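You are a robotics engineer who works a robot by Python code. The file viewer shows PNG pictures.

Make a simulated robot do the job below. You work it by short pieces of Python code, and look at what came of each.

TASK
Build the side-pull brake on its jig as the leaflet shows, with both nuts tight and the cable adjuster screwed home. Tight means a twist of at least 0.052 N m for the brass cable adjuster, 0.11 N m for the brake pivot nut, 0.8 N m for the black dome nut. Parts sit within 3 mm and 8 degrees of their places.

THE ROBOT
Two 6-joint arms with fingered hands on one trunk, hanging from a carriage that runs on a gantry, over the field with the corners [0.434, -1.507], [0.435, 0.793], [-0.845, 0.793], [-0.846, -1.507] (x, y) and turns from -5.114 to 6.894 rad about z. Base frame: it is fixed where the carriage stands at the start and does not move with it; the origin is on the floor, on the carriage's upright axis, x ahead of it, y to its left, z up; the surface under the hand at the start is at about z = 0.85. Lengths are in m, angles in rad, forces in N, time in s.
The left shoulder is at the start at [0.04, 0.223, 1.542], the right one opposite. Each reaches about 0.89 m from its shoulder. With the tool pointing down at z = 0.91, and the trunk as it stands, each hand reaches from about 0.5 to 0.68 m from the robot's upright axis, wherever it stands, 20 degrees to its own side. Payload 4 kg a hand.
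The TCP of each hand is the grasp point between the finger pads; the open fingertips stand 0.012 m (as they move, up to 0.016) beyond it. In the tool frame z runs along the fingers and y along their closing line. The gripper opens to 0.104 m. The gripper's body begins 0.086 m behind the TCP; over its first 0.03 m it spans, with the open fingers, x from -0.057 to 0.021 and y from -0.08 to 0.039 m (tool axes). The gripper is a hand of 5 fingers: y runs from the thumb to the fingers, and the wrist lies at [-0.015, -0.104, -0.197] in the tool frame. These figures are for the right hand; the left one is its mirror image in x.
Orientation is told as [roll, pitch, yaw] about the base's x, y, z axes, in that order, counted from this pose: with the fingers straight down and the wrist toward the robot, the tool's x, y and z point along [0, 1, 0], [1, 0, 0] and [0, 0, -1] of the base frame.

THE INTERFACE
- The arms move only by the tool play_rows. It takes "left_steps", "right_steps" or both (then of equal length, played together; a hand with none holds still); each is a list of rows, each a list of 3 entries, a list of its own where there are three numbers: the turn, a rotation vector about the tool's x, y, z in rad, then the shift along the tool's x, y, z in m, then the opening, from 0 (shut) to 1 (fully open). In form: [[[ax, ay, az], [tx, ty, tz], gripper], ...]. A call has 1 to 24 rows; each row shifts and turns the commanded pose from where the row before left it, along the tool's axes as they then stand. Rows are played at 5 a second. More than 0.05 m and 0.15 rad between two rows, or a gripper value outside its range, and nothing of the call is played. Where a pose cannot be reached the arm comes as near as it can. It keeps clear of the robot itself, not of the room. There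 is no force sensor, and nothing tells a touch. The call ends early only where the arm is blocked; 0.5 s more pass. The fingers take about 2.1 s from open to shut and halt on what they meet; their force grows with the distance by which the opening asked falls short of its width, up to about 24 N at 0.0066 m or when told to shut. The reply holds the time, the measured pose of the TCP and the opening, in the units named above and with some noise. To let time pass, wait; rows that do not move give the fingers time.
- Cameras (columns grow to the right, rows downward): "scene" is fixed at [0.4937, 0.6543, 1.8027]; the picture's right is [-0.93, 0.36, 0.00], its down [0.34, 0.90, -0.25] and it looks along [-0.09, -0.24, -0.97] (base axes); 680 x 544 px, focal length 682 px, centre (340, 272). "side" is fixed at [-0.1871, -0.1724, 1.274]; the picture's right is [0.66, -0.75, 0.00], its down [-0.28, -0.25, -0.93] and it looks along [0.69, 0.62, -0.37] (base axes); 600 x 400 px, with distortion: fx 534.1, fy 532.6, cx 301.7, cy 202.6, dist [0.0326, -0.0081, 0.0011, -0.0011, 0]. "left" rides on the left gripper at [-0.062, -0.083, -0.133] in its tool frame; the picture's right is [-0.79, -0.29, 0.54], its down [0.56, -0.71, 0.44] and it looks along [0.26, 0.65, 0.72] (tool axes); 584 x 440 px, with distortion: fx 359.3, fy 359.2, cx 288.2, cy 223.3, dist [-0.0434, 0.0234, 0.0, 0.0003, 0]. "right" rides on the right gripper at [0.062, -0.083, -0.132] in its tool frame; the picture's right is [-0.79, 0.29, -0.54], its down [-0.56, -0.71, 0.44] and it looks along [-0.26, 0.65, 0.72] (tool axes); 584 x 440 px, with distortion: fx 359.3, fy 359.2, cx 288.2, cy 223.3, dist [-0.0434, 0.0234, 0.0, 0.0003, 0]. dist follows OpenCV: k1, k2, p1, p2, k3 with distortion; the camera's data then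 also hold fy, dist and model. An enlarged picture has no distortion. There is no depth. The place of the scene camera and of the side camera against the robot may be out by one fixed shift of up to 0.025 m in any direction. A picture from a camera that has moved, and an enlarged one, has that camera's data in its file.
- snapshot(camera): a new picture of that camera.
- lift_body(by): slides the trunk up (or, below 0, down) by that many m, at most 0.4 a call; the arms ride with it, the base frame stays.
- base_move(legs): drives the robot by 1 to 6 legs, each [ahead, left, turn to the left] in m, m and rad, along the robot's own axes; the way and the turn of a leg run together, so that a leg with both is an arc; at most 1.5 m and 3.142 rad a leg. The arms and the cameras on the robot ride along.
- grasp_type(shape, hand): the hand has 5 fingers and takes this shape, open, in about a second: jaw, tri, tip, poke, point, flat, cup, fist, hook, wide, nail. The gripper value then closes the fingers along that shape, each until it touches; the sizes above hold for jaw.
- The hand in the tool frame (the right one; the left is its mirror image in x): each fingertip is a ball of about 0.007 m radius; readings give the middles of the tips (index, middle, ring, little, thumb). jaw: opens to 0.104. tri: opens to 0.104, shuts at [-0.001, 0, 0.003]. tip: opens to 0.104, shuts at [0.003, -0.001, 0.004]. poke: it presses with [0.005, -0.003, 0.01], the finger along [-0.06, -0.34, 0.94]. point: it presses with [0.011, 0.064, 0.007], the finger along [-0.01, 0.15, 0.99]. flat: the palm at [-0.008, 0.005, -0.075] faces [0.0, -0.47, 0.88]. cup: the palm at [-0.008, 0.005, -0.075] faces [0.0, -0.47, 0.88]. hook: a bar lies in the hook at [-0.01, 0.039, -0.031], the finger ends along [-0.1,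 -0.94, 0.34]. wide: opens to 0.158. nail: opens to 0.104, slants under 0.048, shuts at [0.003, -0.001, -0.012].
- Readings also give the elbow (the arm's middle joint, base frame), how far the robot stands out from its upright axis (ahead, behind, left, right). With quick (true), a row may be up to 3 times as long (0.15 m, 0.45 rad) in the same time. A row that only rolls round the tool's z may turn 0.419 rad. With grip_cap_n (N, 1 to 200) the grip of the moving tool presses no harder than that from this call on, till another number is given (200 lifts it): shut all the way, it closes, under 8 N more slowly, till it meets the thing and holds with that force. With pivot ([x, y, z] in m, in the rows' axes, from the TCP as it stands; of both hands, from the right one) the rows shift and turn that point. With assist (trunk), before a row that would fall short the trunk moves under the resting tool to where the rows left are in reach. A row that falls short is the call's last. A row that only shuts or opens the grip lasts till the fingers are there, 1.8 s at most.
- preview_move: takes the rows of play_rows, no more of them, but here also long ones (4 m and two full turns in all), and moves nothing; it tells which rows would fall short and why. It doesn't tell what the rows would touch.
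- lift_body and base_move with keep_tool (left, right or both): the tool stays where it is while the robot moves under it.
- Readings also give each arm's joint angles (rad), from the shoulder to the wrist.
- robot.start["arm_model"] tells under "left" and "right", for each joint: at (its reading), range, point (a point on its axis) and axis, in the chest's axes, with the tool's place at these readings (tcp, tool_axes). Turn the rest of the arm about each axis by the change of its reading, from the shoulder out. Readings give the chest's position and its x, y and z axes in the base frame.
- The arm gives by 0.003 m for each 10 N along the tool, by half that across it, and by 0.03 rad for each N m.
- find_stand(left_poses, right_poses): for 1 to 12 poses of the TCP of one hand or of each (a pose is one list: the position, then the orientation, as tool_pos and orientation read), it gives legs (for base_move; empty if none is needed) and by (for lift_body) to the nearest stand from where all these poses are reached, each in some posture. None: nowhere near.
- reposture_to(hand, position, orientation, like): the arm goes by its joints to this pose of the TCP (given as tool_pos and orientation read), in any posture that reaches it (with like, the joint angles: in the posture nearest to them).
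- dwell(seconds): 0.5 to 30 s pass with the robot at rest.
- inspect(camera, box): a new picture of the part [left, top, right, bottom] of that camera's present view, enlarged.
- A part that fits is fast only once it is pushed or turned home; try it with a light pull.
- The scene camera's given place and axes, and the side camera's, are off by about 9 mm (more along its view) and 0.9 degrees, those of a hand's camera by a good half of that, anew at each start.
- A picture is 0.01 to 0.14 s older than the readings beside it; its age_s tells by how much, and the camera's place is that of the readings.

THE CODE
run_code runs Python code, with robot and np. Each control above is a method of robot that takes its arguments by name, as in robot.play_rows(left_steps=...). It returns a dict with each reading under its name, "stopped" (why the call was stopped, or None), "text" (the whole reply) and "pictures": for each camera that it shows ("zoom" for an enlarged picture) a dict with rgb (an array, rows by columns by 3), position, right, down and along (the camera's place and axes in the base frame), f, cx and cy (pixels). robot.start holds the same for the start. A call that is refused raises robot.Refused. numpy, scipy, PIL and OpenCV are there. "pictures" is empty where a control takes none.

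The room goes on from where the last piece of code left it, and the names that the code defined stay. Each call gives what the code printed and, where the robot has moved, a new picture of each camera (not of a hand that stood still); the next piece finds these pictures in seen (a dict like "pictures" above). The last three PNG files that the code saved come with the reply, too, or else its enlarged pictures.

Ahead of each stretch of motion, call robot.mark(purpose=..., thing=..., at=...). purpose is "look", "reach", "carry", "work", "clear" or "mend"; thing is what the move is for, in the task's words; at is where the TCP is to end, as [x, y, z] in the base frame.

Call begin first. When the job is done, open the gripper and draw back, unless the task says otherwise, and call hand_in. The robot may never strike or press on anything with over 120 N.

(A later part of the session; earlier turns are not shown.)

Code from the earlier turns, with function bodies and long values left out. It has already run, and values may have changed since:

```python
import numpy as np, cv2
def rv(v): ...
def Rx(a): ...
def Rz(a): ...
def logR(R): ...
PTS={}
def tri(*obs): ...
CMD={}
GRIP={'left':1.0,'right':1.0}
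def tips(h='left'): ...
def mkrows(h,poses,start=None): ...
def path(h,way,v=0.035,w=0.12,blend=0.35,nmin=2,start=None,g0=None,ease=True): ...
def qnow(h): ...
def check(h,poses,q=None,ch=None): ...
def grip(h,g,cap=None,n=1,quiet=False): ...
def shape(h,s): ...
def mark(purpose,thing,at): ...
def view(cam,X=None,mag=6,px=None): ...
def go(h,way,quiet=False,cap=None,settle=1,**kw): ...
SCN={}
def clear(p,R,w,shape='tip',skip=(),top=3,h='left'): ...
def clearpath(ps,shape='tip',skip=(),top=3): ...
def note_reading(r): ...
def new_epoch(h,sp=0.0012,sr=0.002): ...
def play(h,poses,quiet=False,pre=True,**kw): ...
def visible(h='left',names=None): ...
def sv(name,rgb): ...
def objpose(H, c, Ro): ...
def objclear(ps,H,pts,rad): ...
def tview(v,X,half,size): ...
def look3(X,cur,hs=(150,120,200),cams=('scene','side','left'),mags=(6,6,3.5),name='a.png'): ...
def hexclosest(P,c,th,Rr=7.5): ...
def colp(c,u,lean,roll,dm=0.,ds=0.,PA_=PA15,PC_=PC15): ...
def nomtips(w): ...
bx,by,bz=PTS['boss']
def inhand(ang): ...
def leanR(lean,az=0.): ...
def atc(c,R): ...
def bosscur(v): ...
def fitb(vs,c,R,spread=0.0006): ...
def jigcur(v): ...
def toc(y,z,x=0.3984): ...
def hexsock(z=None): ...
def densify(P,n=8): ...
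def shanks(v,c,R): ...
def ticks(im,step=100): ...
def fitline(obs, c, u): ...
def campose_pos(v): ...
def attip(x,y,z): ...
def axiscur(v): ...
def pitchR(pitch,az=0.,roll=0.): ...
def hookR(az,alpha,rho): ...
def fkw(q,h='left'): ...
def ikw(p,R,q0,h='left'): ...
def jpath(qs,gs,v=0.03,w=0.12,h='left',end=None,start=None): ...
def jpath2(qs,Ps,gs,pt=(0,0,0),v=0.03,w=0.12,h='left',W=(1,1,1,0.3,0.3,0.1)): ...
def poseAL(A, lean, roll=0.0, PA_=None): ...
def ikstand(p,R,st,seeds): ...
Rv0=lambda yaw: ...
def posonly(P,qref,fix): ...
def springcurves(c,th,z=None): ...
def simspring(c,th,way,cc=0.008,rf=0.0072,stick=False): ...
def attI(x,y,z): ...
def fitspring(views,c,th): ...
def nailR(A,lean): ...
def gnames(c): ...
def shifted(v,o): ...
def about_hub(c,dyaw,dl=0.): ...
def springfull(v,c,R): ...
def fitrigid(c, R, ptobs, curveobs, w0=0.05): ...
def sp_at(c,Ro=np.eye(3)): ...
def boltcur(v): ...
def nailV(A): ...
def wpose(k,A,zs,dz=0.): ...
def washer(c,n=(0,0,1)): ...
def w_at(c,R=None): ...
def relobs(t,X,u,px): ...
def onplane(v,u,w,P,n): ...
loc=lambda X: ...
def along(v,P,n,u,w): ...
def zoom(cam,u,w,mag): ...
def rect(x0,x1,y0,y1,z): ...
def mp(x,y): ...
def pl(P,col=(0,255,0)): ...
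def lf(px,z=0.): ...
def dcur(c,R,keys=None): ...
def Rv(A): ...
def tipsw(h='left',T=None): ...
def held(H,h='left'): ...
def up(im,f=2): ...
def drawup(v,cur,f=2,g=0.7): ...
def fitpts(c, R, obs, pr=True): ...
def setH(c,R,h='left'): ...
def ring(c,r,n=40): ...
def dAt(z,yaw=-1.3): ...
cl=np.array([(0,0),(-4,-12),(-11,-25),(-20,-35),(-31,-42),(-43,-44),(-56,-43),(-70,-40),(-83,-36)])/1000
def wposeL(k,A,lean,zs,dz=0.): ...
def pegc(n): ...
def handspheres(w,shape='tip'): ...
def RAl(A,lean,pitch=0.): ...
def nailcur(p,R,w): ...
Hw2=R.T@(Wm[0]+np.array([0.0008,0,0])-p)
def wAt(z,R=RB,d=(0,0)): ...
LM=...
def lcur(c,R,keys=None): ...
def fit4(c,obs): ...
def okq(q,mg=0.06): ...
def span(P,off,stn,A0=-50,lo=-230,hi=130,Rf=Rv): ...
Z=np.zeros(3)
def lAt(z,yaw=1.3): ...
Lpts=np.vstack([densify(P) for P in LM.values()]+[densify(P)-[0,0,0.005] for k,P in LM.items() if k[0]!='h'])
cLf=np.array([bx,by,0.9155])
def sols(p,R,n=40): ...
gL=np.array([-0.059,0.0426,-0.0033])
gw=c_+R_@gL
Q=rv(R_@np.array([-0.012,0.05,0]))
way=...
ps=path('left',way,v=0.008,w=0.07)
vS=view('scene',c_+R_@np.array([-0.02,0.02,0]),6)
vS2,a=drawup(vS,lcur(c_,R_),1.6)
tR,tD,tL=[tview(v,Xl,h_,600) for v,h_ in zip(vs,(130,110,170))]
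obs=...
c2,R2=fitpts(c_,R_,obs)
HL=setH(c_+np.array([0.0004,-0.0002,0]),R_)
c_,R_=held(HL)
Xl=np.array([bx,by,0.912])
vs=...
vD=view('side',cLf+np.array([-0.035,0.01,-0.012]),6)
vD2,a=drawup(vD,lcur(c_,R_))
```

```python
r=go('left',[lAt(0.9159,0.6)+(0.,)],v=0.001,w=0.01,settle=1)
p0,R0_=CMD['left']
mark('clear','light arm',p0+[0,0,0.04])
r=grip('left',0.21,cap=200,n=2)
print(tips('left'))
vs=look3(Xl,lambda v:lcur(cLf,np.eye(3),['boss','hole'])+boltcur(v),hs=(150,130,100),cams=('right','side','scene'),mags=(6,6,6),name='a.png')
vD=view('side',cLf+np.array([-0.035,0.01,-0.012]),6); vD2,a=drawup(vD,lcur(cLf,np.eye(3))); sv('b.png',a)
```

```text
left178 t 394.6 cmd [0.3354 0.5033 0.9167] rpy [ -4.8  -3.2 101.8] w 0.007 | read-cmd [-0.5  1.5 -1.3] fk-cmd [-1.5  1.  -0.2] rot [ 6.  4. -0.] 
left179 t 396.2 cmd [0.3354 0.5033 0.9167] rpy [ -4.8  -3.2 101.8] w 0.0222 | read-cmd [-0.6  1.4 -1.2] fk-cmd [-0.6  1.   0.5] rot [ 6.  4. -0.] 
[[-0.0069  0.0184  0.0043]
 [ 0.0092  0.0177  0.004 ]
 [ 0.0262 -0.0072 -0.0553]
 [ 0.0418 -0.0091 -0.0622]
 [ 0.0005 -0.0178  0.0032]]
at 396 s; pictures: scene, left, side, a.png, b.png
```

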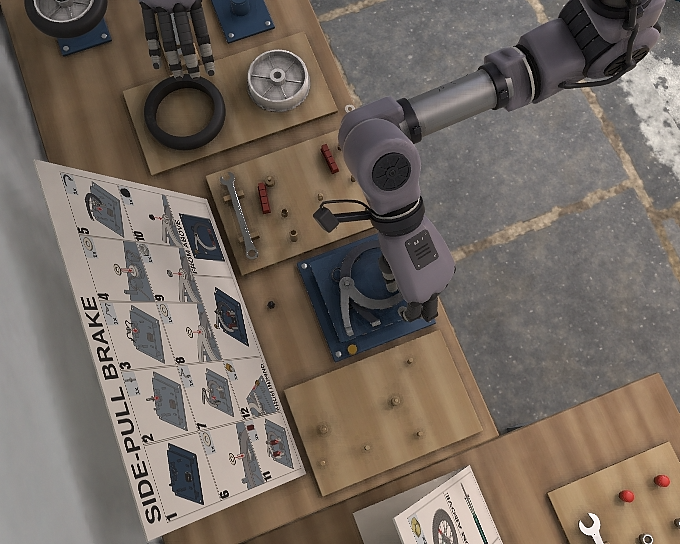

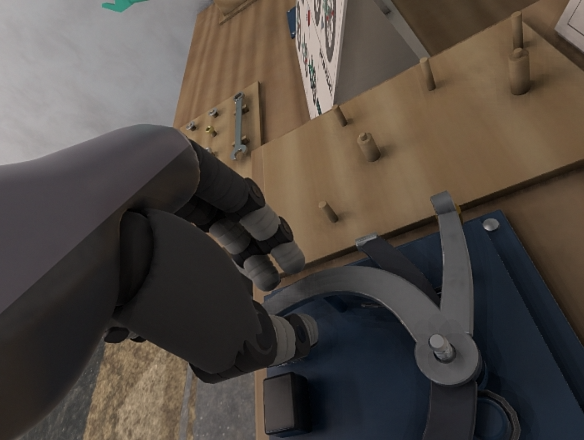

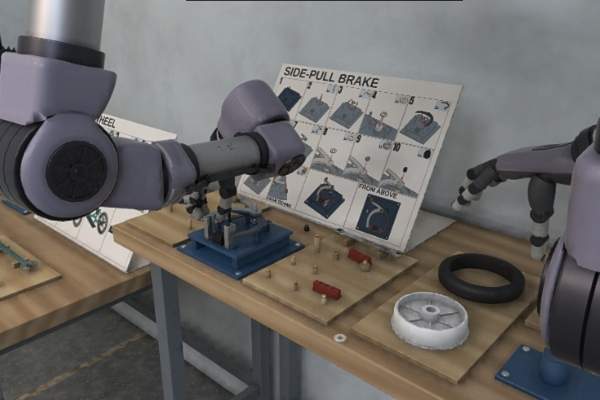

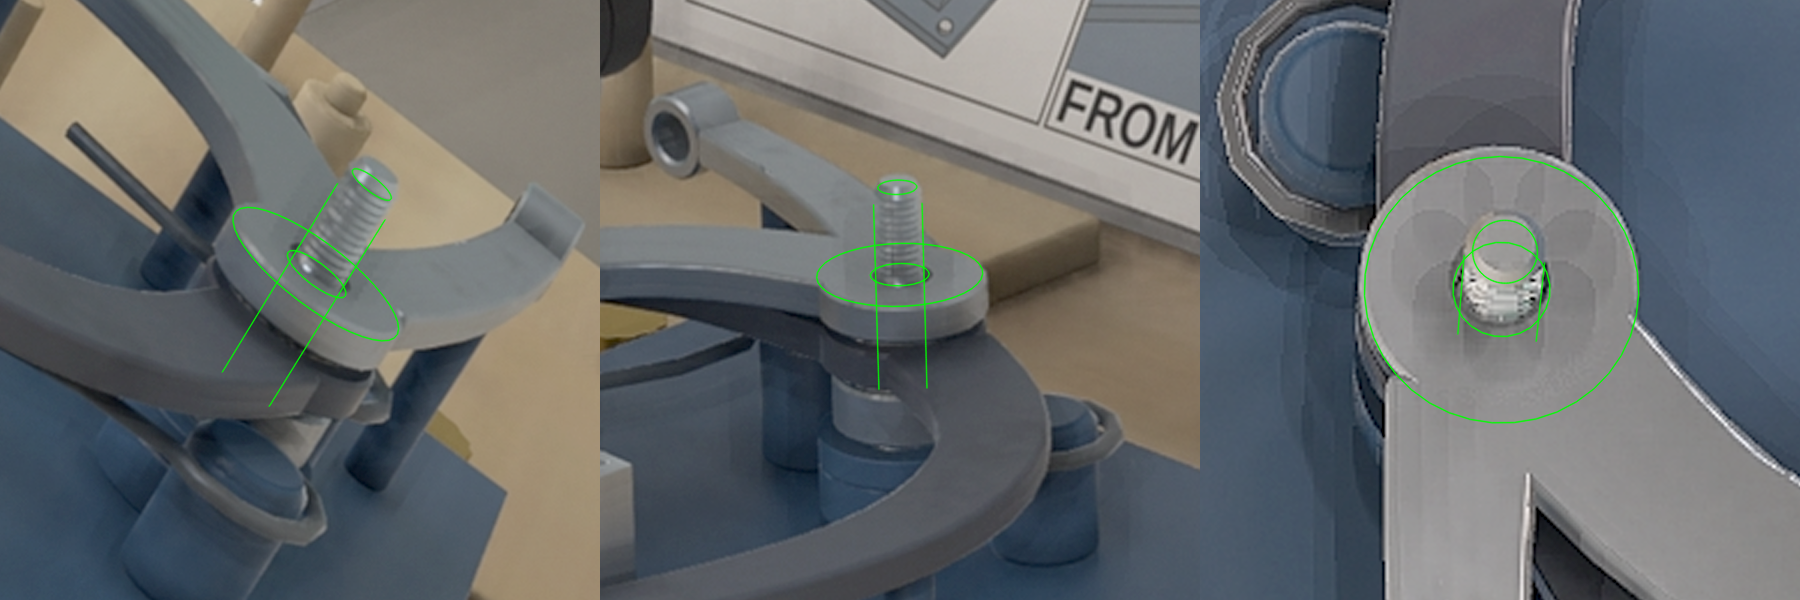

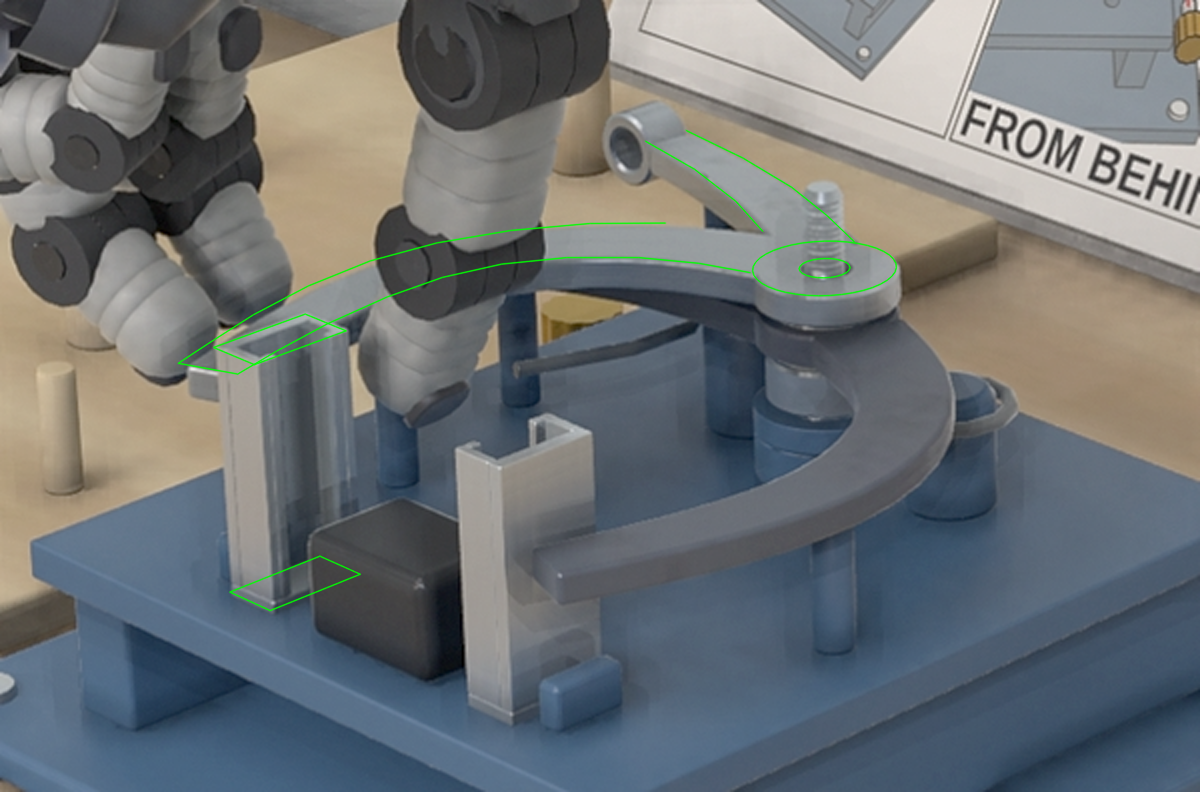

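```python
for i in range(len(cl)-1): SCN['lt%d'%i]=('cap',np.r_[cl[i]*[1,-1]+[bx,by],0.911],np.r_[cl[i+1]*[1,-1]+[bx,by],0.911],0.0062)
SCN['lev']=('cap',np.array([bx,by+0.01,0.9115]),np.array([bx+0.020,by+0.056,0.9115]),0.005); SCN['eye']=('cap',np.array([bx+0.019,by+0.0618,0.913]),np.array([bx+0.023,by+0.0618,0.913]),0.006)
SCN['hL']=('box',[bx-0.0856,by+0.022,0.884],[bx-0.0696,by+0.0308,0.9215]); SCN['hub']=('cyl',bx,by,0.0103,0.9155); SCN['bolt']=('cyl',bx,by,0.003,0.928)
p0,R0_=CMD['left']; q0=qnow('left')
pE=np.array([0.328,0.345,0.945]); RE=nailV(-88)
qE=ikw(pE,RE,[-0.3,0.3,1.9,0.9,-1.3,-1.3]); print(qE)
q1=ikw(p0+[0,0,0.045],R0_,q0); qs=[q1]
for f,j5,P in [(0.25,-1.3,(0.334,0.48,0.975)),(0.5,-1.05,(0.332,0.44,0.975)),(0.75,-1.15,(0.330,0.39,0.965))]:
    qr=q1+f*(qE-q1); qr[4]=j5; qs.append(posonly(np.array(P),qr,[3,4,5]))
qs.append(qE); print(np.round(qs,2))
pa=path('left',[(p0+[0,0,0.045],R0_,0.21)],v=0.015)
pb,qq=jpath(qs,[0.21,0.3,0.5,0.7,0.8],v=0.03,w=0.14)
ps=pa+pb; print(len(ps),clearpath(ps[3:],'tip',top=4),qq[:,1].min())
rows=mkrows('left',ps[1::2]+[ps[-1]]); print(robot.preview_move(left_steps=rows)['text'])
```

```text
[-0.4973  0.3635  2.2978  0.9016 -1.4678 -1.0998]
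[[-0.4  -0.03  2.06 -0.73 -1.68  1.7 ]
 [-0.65  0.18  2.31 -0.32 -1.3   1.  ]
 [-0.76  0.37  2.4   0.09 -1.05  0.3 ]
 [-0.69  0.39  2.41  0.49 -1.15 -0.4 ]
 [-0.5   0.36  2.3   0.9  -1.47 -1.1 ]]
30 [(19.9, 'thumb', 'hL', 0), (25.7, 'thumb', 'lt6', 0), (25.8, 'thumb', 'lt5', 0), (26.5, 'index', 'lt5', 0)] -0.011957294274120761
every row is in reach
left fingertips at the last pose, as now bent (base frame): [[0.324, 0.327, 0.939], [0.341, 0.331, 0.939], [0.351, 0.358, 0.999], [0.366, 0.364, 1.005], [0.323, 0.364, 0.94]]
at 396 s; pictures: scene, side
```

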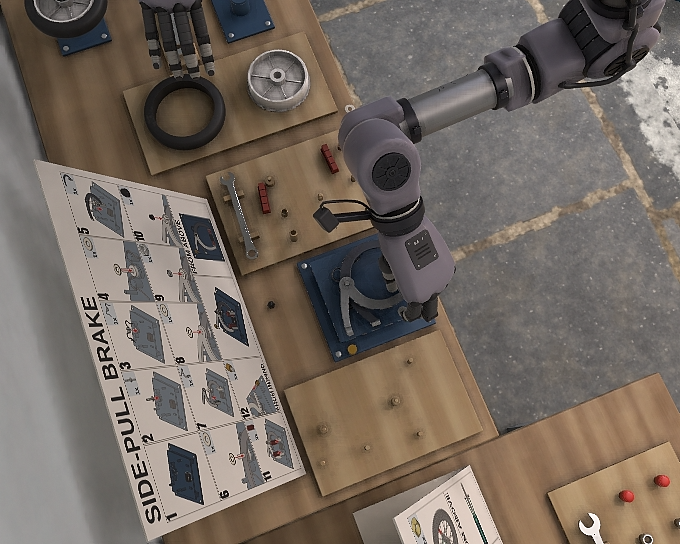

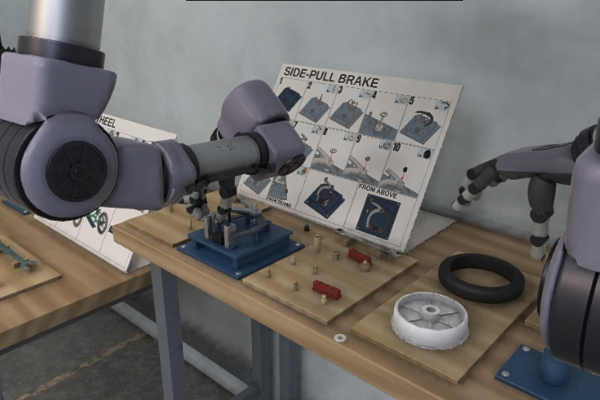

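```python
for stn in [(0.0487,0.0345,-0.1,0.021),(0.05,0.0,-0.1,0.021),(0.07,0.02,-0.1,0.021),(0.08,0.0,-0.1,0.021),(0.07,0.0,-0.05,0.021),(0.09,0.03,-0.05,0.021),(0.1,0.0,-0.1,0.021)]:
    print(stn,'bolt',span(np.array([bx,by,0.922]),Z,stn),'w3',span(np.array([0.281,0.189,0.85]),Z,stn,A0=-80),'wr',span(np.array([0.495,0.325,0.875]),Z,stn),'rake',span(np.array([0.45,0.51,0.868]),Z,stn),'dome',span(np.array([0.507,0.435,0.85]),Z,stn),'padF',span(np.array([0.342,0.264,0.87]),Z,stn,A0=-70),'padB',span(np.array([0.455,0.287,0.87]),Z,stn,A0=-70),'hold',span(np.array([0.317,0.46,0.93]),Z,stn))
```

```text
(0.0487, 0.0345, -0.1, 0.021) bolt [-115, 120] w3 [-100, -65] wr [-135, 25] rake [-120, 130] dome [-100, 130] padF [-115, -15] padB [-120, 0] hold [-130, 120]
(0.05, 0.0, -0.1, 0.021) bolt [-115, 125] w3 [-120, -35] wr [-145, 60] rake [-90, 130] dome [-85, 130] padF [-115, 5] padB [-120, 25] hold [-130, 120]
(0.07, 0.02, -0.1, 0.021) bolt [-120, 120] w3 [-115, -50] wr [-125, 35] rake [-140, 130] dome [-110, 130] padF [-115, -5] padB [-120, 10] hold [-135, -45]
(0.08, 0.0, -0.1, 0.021) bolt [-120, 125] w3 [-120, -35] wr [-120, 55] rake [-125, 130] dome [-105, 130] padF [-120, 5] padB [-120, 20] hold [-135, -45]
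(0.07, 0.0, -0.05, 0.021) bolt [-125, 130] w3 [-135, -30] wr [-155, 65] rake [-70, 130] dome [-70, 130] padF [-130, 10] padB [-165, 30] hold [-135, 130]
(0.09, 0.03, -0.05, 0.021) bolt [-125, 130] w3 [-110, -55] wr [-165, 35] rake [-105, 130] dome [-90, 130] padF [-130, -10] padB [-145, 5] hold [-135, 130]
(0.1, 0.0, -0.1, 0.021) bolt [-125, 120] w3 [-120, -35] wr [-120, 55] rake [-145, 130] dome [-130, 130] padF [-120, 5] padB [-115, 20] hold None
at 396 s; pictures: none, as the robot has not moved
```

```python
r=play('left',pa)
mark('reach','washer',[0.281,0.189,0.847])
r=play('left',pb)
r=robot.base_move(legs=[[-0.02,-0.105,0.0]]); note_reading(r); print(r['stopped'],r['robot x, y, heading'],r['chest position'])
r=shape('left','nail'); GRIP['left']=1.0
new_epoch('left'); new_epoch('right')
print(visible('left'),visible('right'))
vs=look3(np.array([bx,by,0.912]),lambda v:lcur(cLf,np.eye(3),['boss','hole'])+boltcur(v),hs=(150,130,100),cams=('right','side','scene'),mags=(6,6,6),name='a.png')
```

```text
left180 t 397.7 cmd [0.3354 0.5033 0.9617] rpy [ -4.8  -3.2 101.6] w 0.0224 | read-cmd [ 0.2  0.2 -1.2] fk-cmd [-1.6  0.8  0.2] rot [ 5.  4. -2.] 
left181 t 403.1 cmd [0.328 0.345 0.945] rpy [ -0.1   0.  -77.5] w 0.0825 | read-cmd [-0.2  2.1 -1.5] fk-cmd [-1.2  0.8 -0.3] rot [-0.  2. -5.] 
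None [0.0716, 0.0133, 0.021] [0.0735, 0.0105, 1.4429]
left fk [0.3095 0.2381 0.944 ] read [0.3093 0.2397 0.9436]
right fk [ 0.4506 -0.0285  0.9798] read [ 0.451  -0.027   0.9796]
['w3'] ['tube', 'tubeT', 'w2', 'ring', 'peg3', 'peg1', 'post1', 'post2', 'post3', 'post4']
at 406 s; pictures: scene, right, left, side, a.png
```

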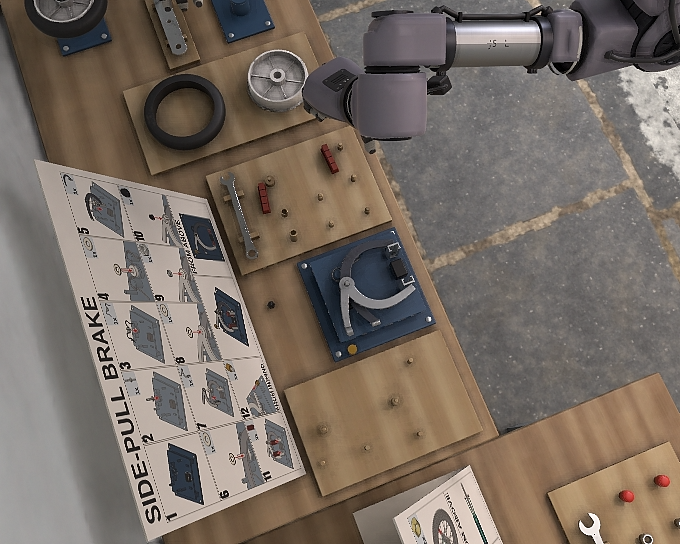

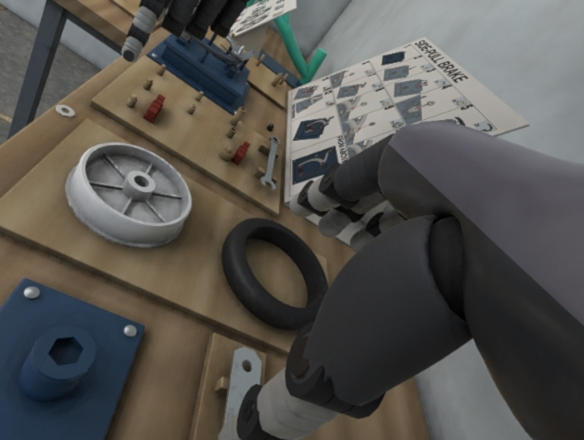

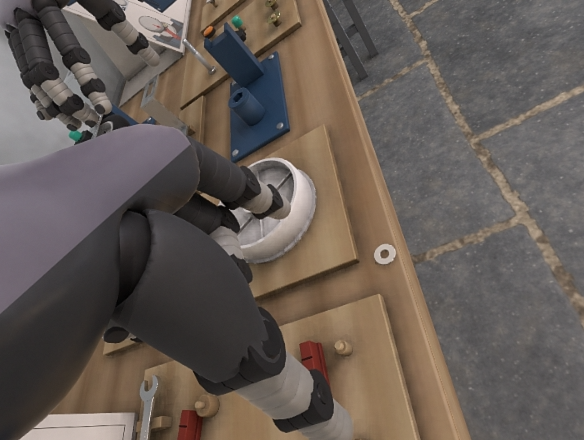

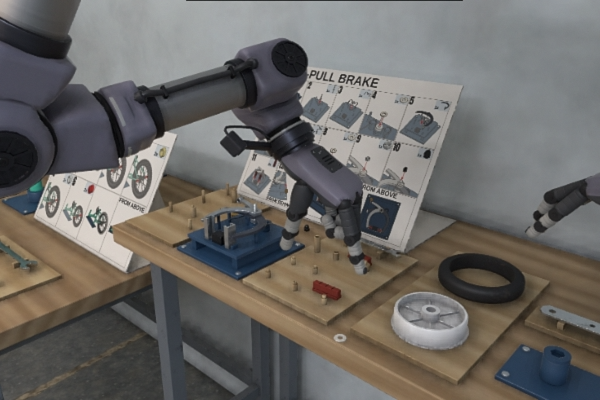

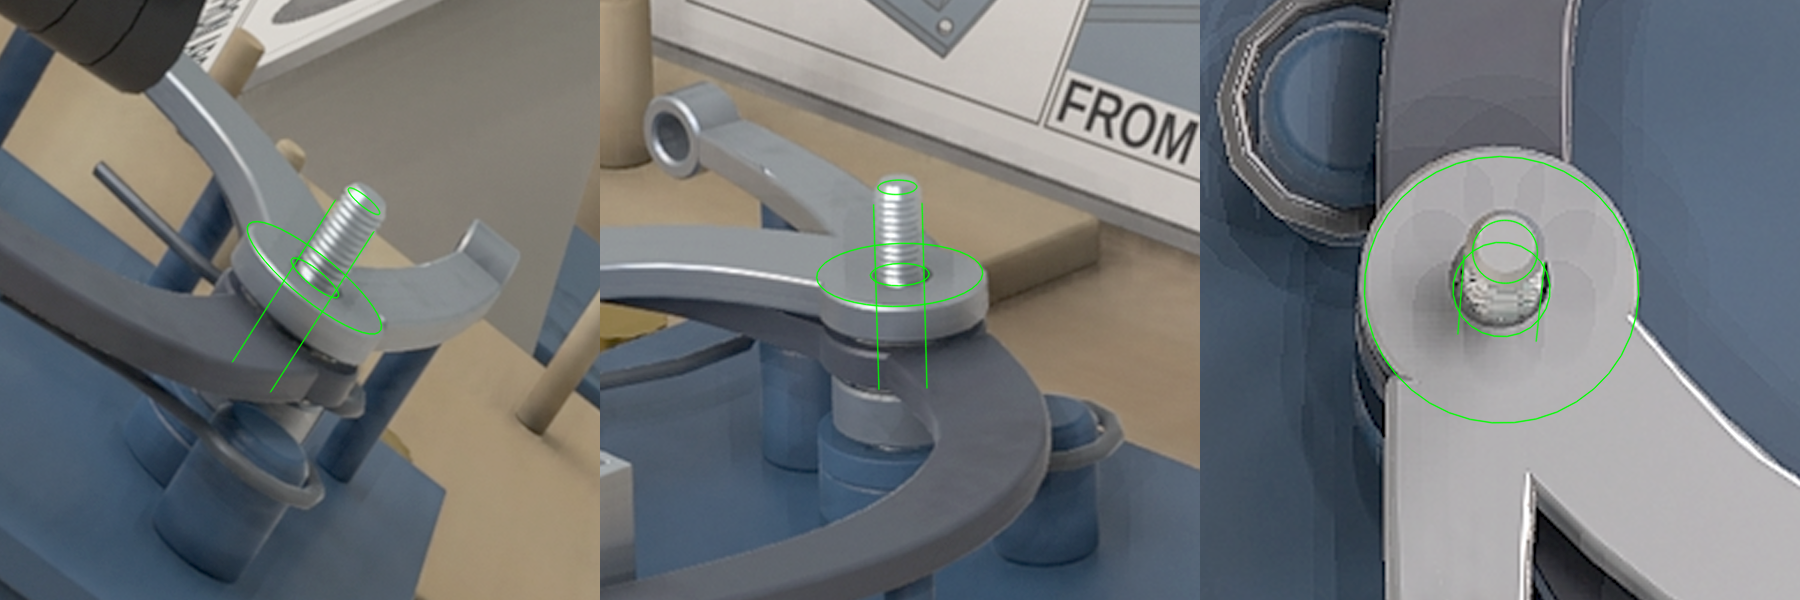

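```python
Xw=np.array([0.285,0.187,0.853])
vs=look3(Xw,lambda v:[ring(PTS['w3'],0.008),densify(np.array([[0.29,0.24,0.859],[0.29,0.205,0.859],[0.33,0.205,0.859]])),densify(np.array([[0.29,0.13,0.859],[0.29,0.165,0.859],[0.33,0.165,0.859]])),densify(np.array([[0.271,0.14,0.851],[0.271,0.23,0.851]]))],hs=(210,200,200),cams=('right','side','left'),mags=(6,6,4),name='a.png')
print(PTS['w3'])
```

```text
[0.2809 0.1891 0.8519]
at 406 s; pictures: a.png
```

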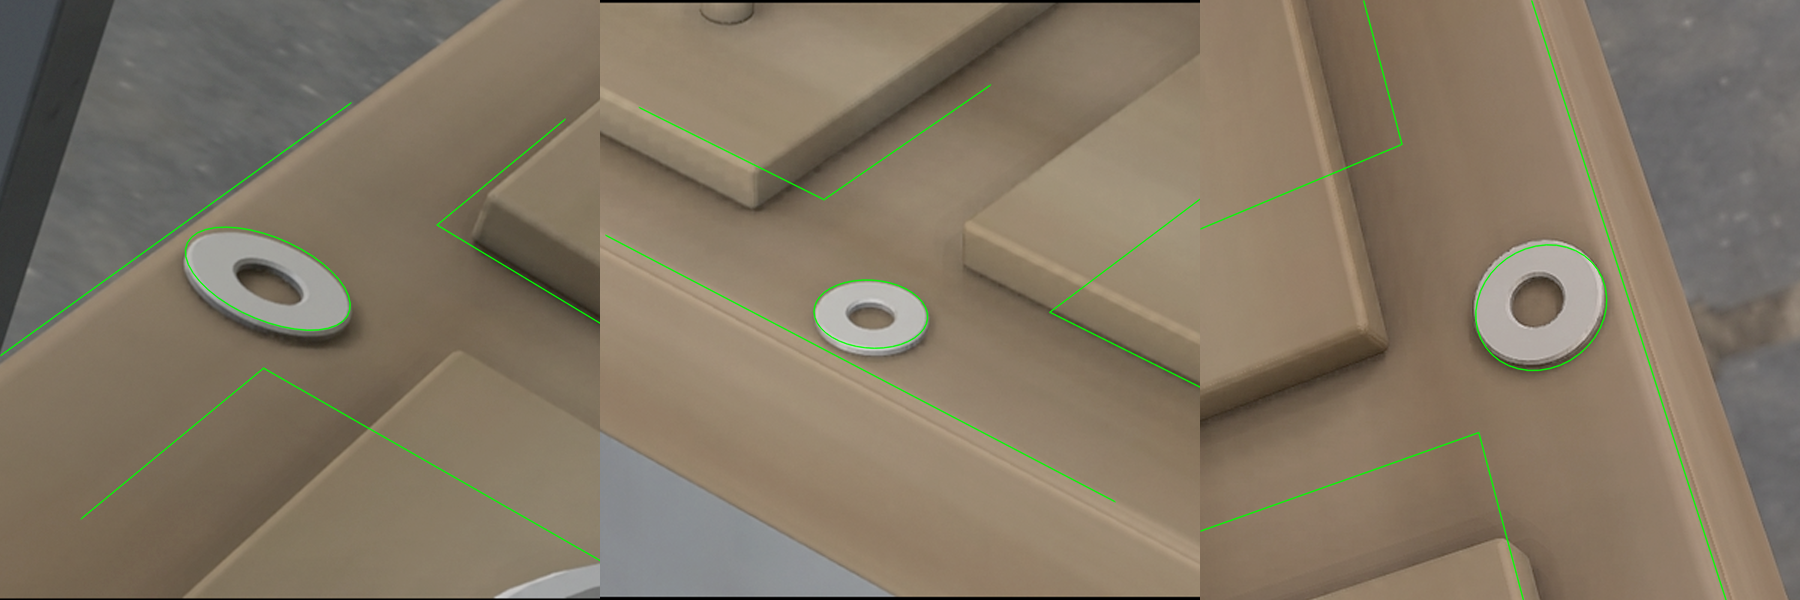

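```python
tR,tD,tL=[tview(v,Xw,h_,600) for v,h_ in zip(vs,(210,200,200))]
cA=tri((tR,488,195),(tD,157,171),(tL,302,538)); cW=tri((tR,458,351),(tD,368,224),(tL,165,328)); print(cA,cW)
SCN['trayA']=('box',[0.29,cA[0][1],0.85],[0.525,0.3828,0.859]); SCN['trayW']=('box',[cW[0][0],0.0,0.85],[0.56,cW[0][1],0.859])
print(PTS['wheelhub'])
SCN['wheel']=('cyl',PTS['wheelhub'][0],PTS['wheelhub'][1],0.049,0.882)
for A in (-100,-95,-90,-86,-82,-78):
    p,R=wpose('w3',A,0.851); print(A,clear(p,R,0.026,'nail',skip=('table',)))
```

```text
(array([0.2906, 0.2176, 0.8579]), array([0.08, 0.26, 0.22])) (array([0.3006, 0.1869, 0.8579]), array([0.24, 0.16, 0.18]))
[0.3704 0.1132 0.8836]
-100 [(-2.3, 'thumb', 'trayA'), (13.9, 'little', 'wheel'), (14.1, 'ring', 'wheel')]
-95 [(0.4, 'thumb', 'trayA'), (11.7, 'index', 'trayW'), (14.0, 'ring', 'wheel')]
-90 [(2.7, 'thumb', 'trayA'), (8.7, 'index', 'trayW'), (14.5, 'ring', 'wheel')]
-86 [(4.5, 'thumb', 'trayA'), (6.3, 'index', 'trayW'), (15.3, 'ring', 'wheel')]
-82 [(3.9, 'index', 'trayW'), (6.4, 'thumb', 'trayA'), (16.4, 'ring', 'wheel')]
-78 [(1.6, 'index', 'trayW'), (8.0, 'thumb', 'trayA'), (17.8, 'ring', 'wheel')]
at 406 s; pictures: none, as the robot has not moved
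```

```python
pW,RW=wpose('w3',-86,0.8506)
way=[(pW+[0.004,0.012,0.05],RW,0.5),(pW+[0,0,0.025],RW,0.27),(pW+[0,0,0.010],RW,0.25)]
ps=path('left',way,v=0.012); print(len(ps),clearpath(ps,'nail',top=4))
r=go('left',way,v=0.012,settle=2)
p,R=CMD['left']; print(tips('left'))
Xl=PTS['w3']+[0,0,0.006]
vs=look3(Xl,lambda v:[ring(PTS['w3'],0.008)]+nailcur(p,R,0.026),hs=(210,190,200),cams=('right','side','left'),mags=(6,6,3.5),name='a.png')
```

```text
11 [(8.7, 'thumb', 'trayA', 10), (9.5, 'thumb', 'table', 10), (9.6, 'index', 'table', 10), (10.6, 'index', 'trayW', 10)]
left184 t 408.6 cmd [0.2847 0.1893 0.8566] rpy [ -0.3  -0.1 -75.2] w 0.0253 | read-cmd [-0.5 -0.4 -0.1] fk-cmd [-0.2 -1.1  0.2] rot [-3.  5.  0.] 
[[-0.0085  0.0175 -0.0124]
 [ 0.0103 -0.0039 -0.0468]
 [ 0.0262 -0.0074 -0.0546]
 [ 0.0414 -0.0099 -0.0613]
 [-0.0007 -0.021  -0.0129]]
at 409 s; pictures: scene, left, side, a.png
```

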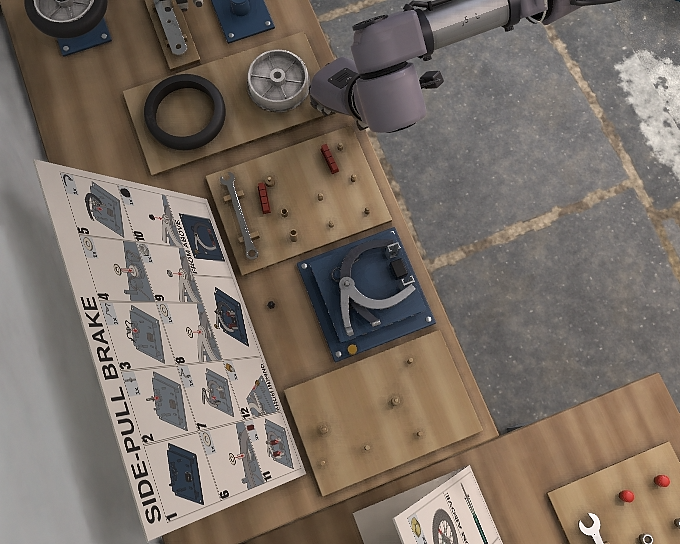

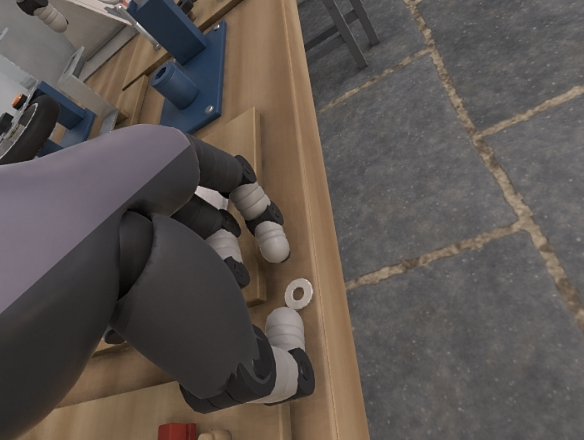

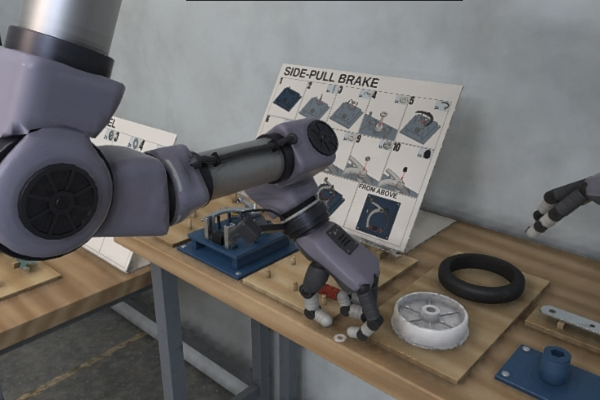

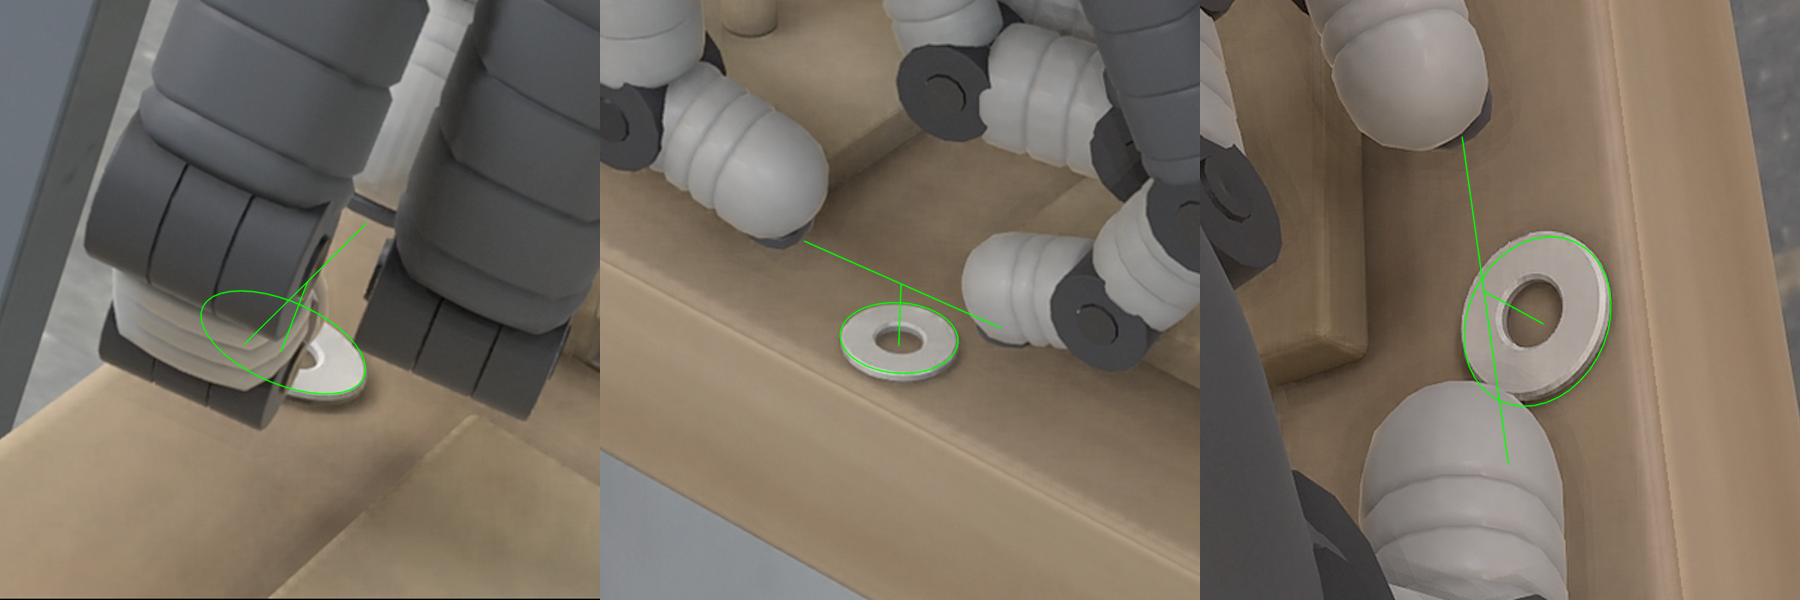

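```python
pg=pW+np.array([0,0,-0.0013])
r=go('left',[(pg,RW,0.25)],v=0.004,settle=1)
r=grip('left',0.0,cap=5)
mark('carry','washer',np.array([bx,by,0.918])-nailV(-45)@Hw2)
r=go('left',[(pg+[0,0,0.022],RW,0.0)],v=0.008,settle=1)
p,R=CMD['left']; cw=p+R@Hw2; print(tips('left'))
vs=look3(cw,lambda v:[ring(cw,0.008)],hs=(130,130,150),cams=('right','side','left'),mags=(6,6,4),name='a.png')
```

```text
left185 t 410.0 cmd [0.2847 0.1893 0.8453] rpy [ -0.3  -0.1 -75.2] w 0.0263 | read-cmd [-1.   1.  -0.3] fk-cmd [ 0.3 -2.1  0.4] rot [-3.  5.  0.] 
left186 t 411.7 cmd [0.2847 0.1893 0.8453] rpy [ -0.3  -0.1 -75.2] w 0.0081 | read-cmd [-1.3  1.2  0.1] fk-cmd [-0.4 -1.3  0.6] rot [-3.  5.  0.] 
left187 t 413.1 cmd [0.2847 0.1893 0.8673] rpy [ -0.3  -0.1 -75.2] w 0.0075 | read-cmd [0.2 0.  0.3] fk-cmd [-0.1 -1.7  0.6] rot [-3.  4.  0.] 
[[-0.0073  0.0091 -0.0118]
 [ 0.0097 -0.0031 -0.0569]
 [ 0.027  -0.0053 -0.0634]
 [ 0.042  -0.0088 -0.0691]
 [ 0.     -0.0157 -0.0122]]
at 413 s; pictures: scene, left, side, a.png
```

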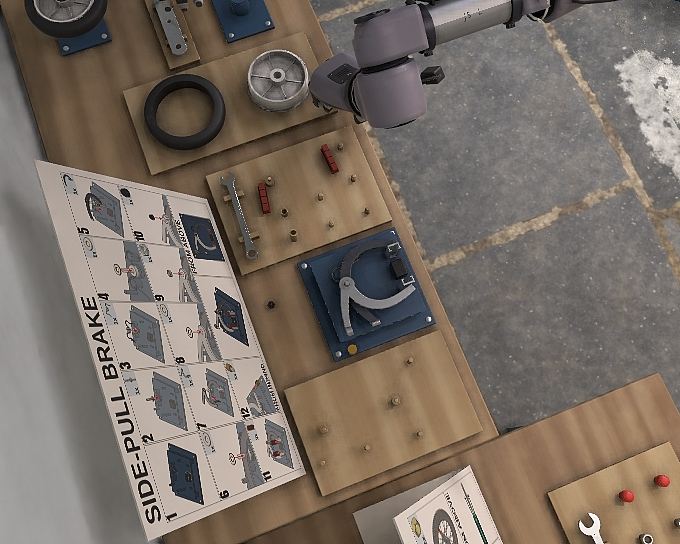

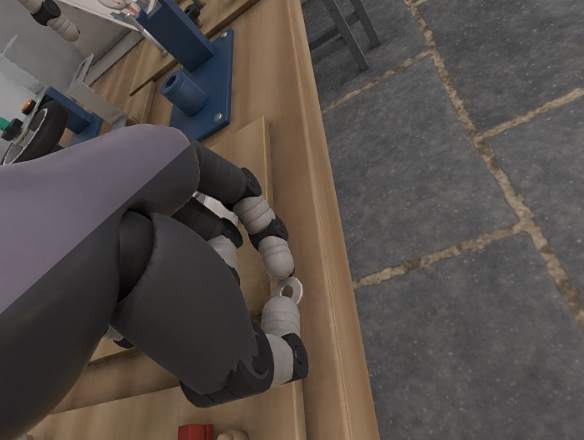

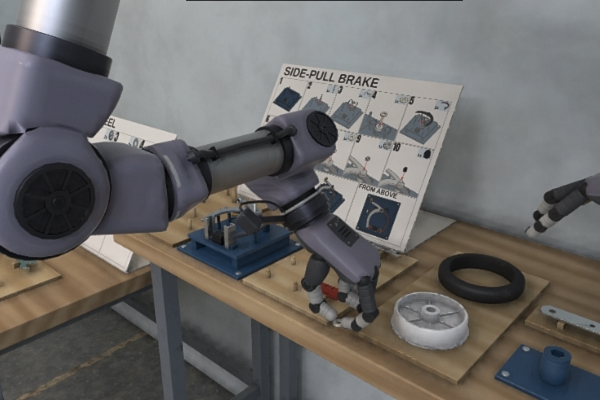

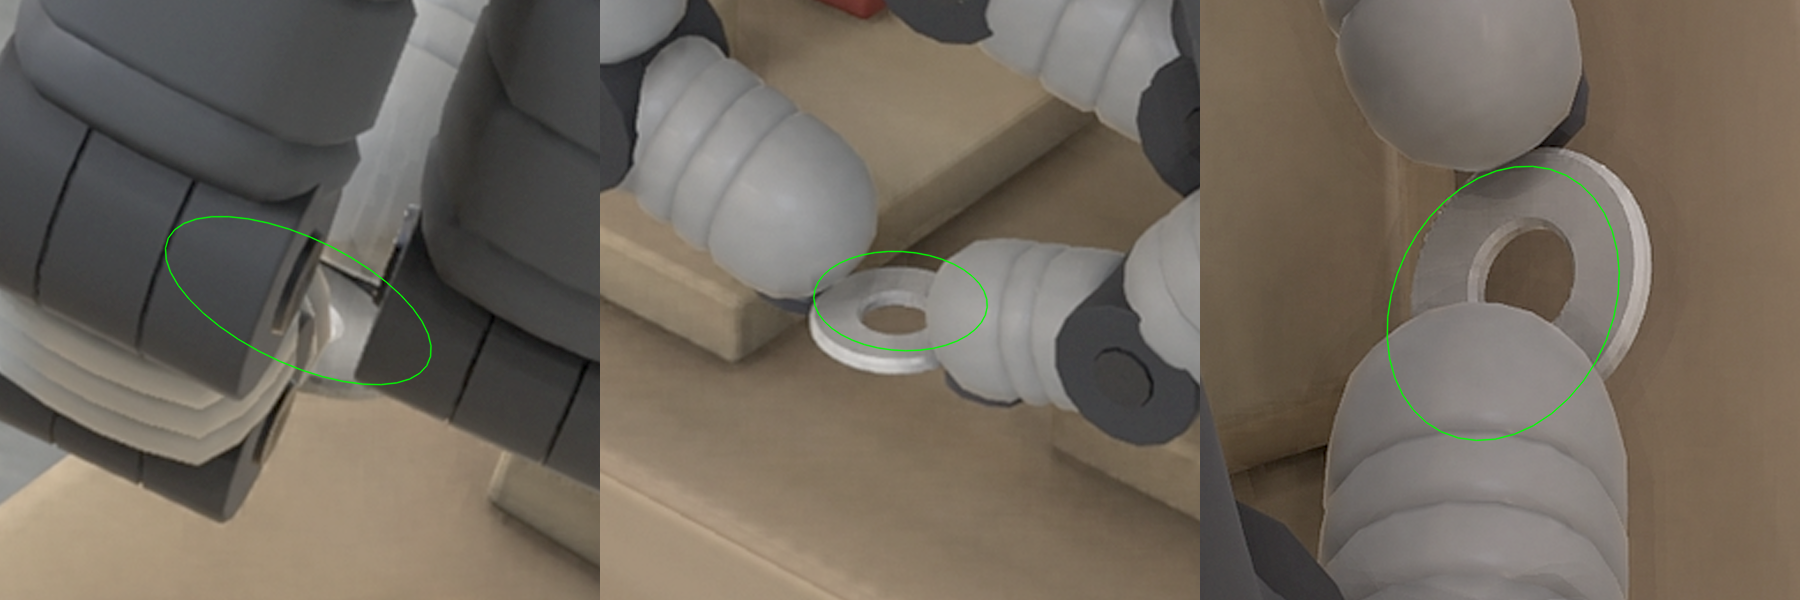

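```python
tR,tD,tL=[tview(v,cw,h_,600) for v,h_ in zip(vs,(130,130,150))]
Wm=tri((tD,294,315),(tL,322,279)); print(Wm,(Wm[0]-cw)*1000)
Hw2=R.T@(Wm[0]-p); print(Hw2)
RB=nailV(-34)
Rm=rv(0.3*logR(RB@RW.T))@RW
way=[(np.array([0.30,0.225,0.915])-Rm@Hw2,Rm,0.0),(np.array([0.375,0.41,0.952])-RB@Hw2,RB,0.0),wAt(0.944),wAt(0.9335)]
ps=path('left',way,v=0.033); print(len(ps),clearpath([(a,b,0.08) for a,b,c in ps],'nail',top=4),check('left',ps)[0][:,1].min())
r=go('left',way,v=0.033,settle=2)
p,R=CMD['left']; cw=p+R@Hw2; Xl=cw-[0,0,0.003]
def boltc(v): return [c+np.array([0,0,0.0006]) for c in boltcur(v)]
vs=look3(Xl,lambda v:[ring(cw,0.008),ring(cw,0.0032)]+boltc(v),hs=(110,100,150),cams=('right','side','left'),mags=(6,6,4),name='a.png')
```

```text
(array([0.2804, 0.1916, 0.8739]), array([0.22, 0.22])) [-1.6699 -0.8097 -0.2439]
[-0.0036 -0.0034 -0.0066]
13 [(5.1, 'thumb', 'bolt', 12), (7.7, 'index', 'bolt', 12), (14.5, 'thumb', 'lt0', 12), (14.8, 'thumb', 'lt1', 12)] 0.059982974615064466
left188 t 416.5 cmd [0.3992 0.4643 0.9269] rpy [ -0.2   0.  -23. ] w 0.0072 | read-cmd [-0.  -0.2 -0.7] fk-cmd [ 0.8 -1.6  0.4] rot [-3.  1.  4.]
at 417 s; pictures: scene, left, side, a.png
```

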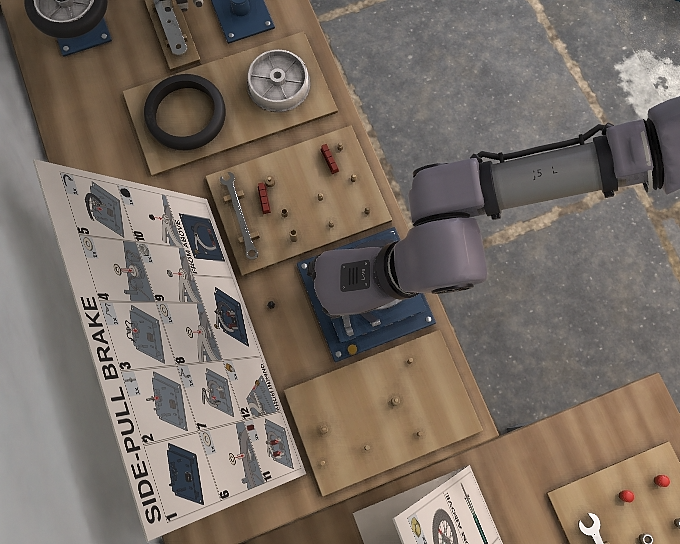

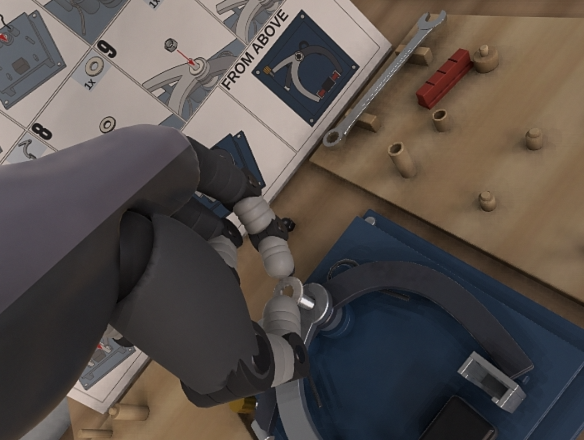

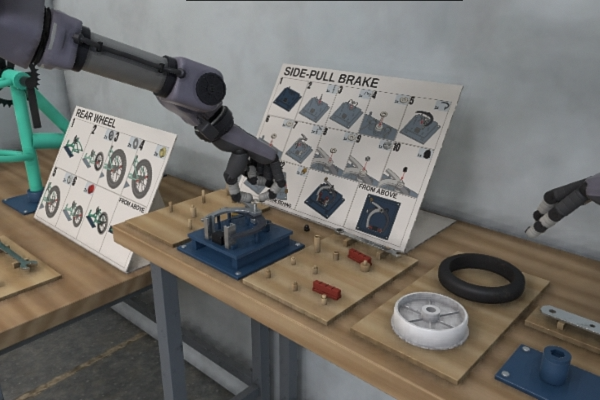

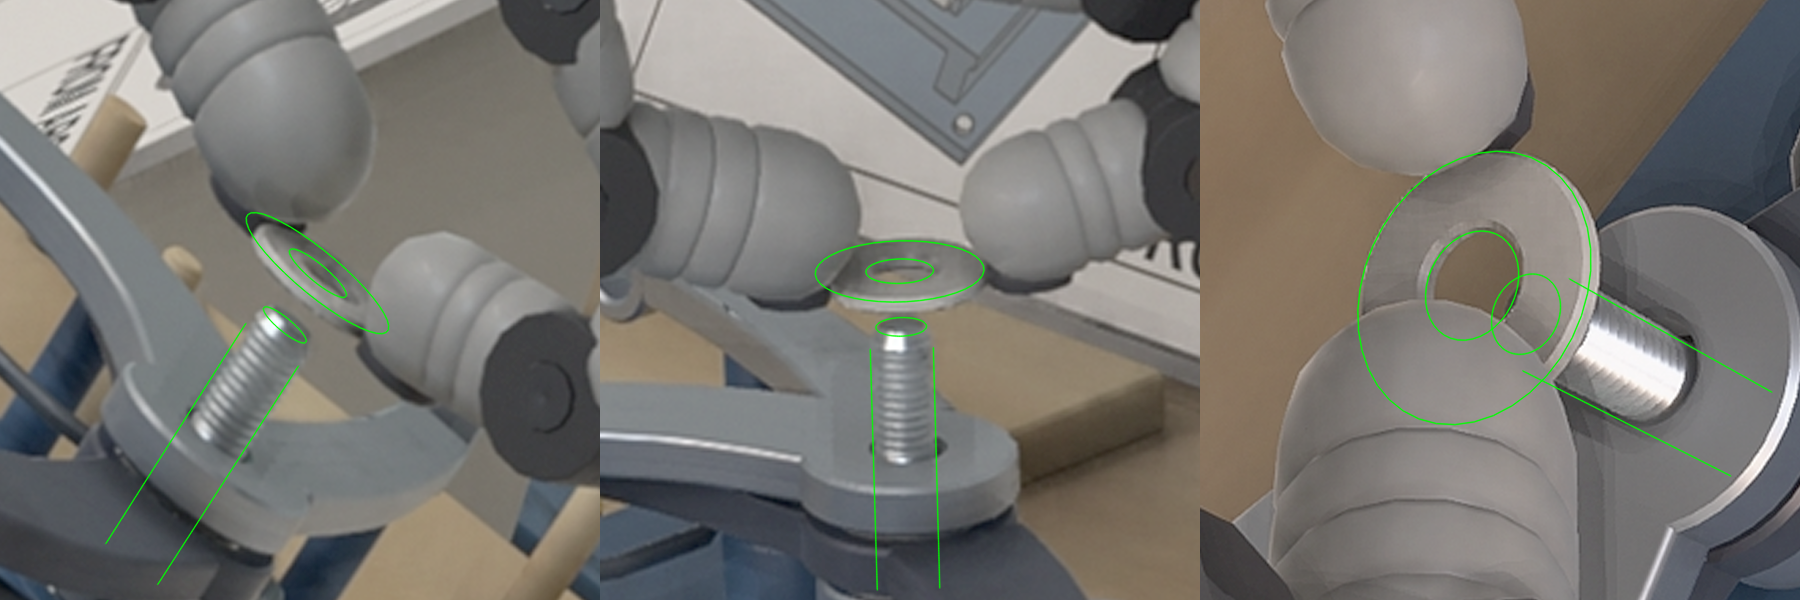

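```python
dd=(-0.0006,0.0003)
r=go('left',[wAt(0.9315,d=dd),wAt(0.9245,d=dd),wAt(0.9192,d=dd)],v=0.002,settle=1)
p,R=CMD['left']; Xl=np.array([bx,by,0.921])
vs=look3(Xl,lambda v:[ring([bx,by,0.9192],0.008)]+boltc(v),hs=(110,100,150),cams=('right','side','left'),mags=(6,6,4),name='a.png')
```

```text
time_s: 418.8
left_tool_pos: [0.4002, 0.4647, 0.9193]
left_orientation: [-0.003, -0.006, -0.405]
left_width: 0.006
left_shape: nail
left_fingertips: [[-0.006, 0.0043, -0.0153], [0.0097, -0.0031, -0.0569], [0.027, -0.0053, -0.0634], [0.0427, -0.0083, -0.0689], [-0.0011, -0.011, -0.0161]]
left_joint angles: [-0.564, 0.932, 0.0, 1.888, 0.988, -0.576, -0.271]
left_elbow: [0.0178, 0.507, 1.2531]
right_tool_pos: [0.4503, -0.0262, 0.9788]
right_orientation: [-0.027, -0.286, 1.427]
right_width: 0.1038
right_shape: jaw
right_fingertips: [[0.0112, 0.0577, 0.0025], [-0.0098, 0.0583, 0.0038], [-0.0308, 0.0591, 0.0002], [-0.0547, 0.0553, -0.0176], [-0.0003, -0.0592, 0.0024]]
right_joint angles: [-0.051, 0.044, 0.0, 1.693, -2.183, 1.456, 1.714]
right_elbow: [0.1316, -0.2285, 1.0977]
left joints allow a turn about the tool's z of: [1.745, -2.793]
trunk travel left (down, up): [-0.616, 0.184]
robot x, y, heading: [0.0715, 0.0129, 0.021]
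stands out: [0.446, 0.113, 0.576, 0.289]
chest position: [0.0742, 0.0111, 1.4423]
chest axes: [[0.9998, 0.0209, 0.0003], [-0.0209, 0.9998, 0.0008], [-0.0002, -0.0008, 1.0]]
left189 t 418.8 cmd [0.3986 0.4646 0.9126] rpy [ -0.2  -0.3 -23.2] w 0.006 | read-cmd [1.6 0.1 6.7] fk-cmd [ 1.8 -2.2  6. ] rot [-5. -4.  1.] 
Traceback (most recent call last):
  File "code269", line 2, in <module>
    r=go('left',[wAt(0.9315,d=dd),wAt(0.9245,d=dd),wAt(0.9192,d=dd)],v=0.002,settle=1)
  File "code23", line 5, in go
    return play(h,ps,quiet,**({} if cap is None else {'grip_cap_n':cap}))
RuntimeError: move ended off its aim
at 419 s; pictures: scene, left, side
```

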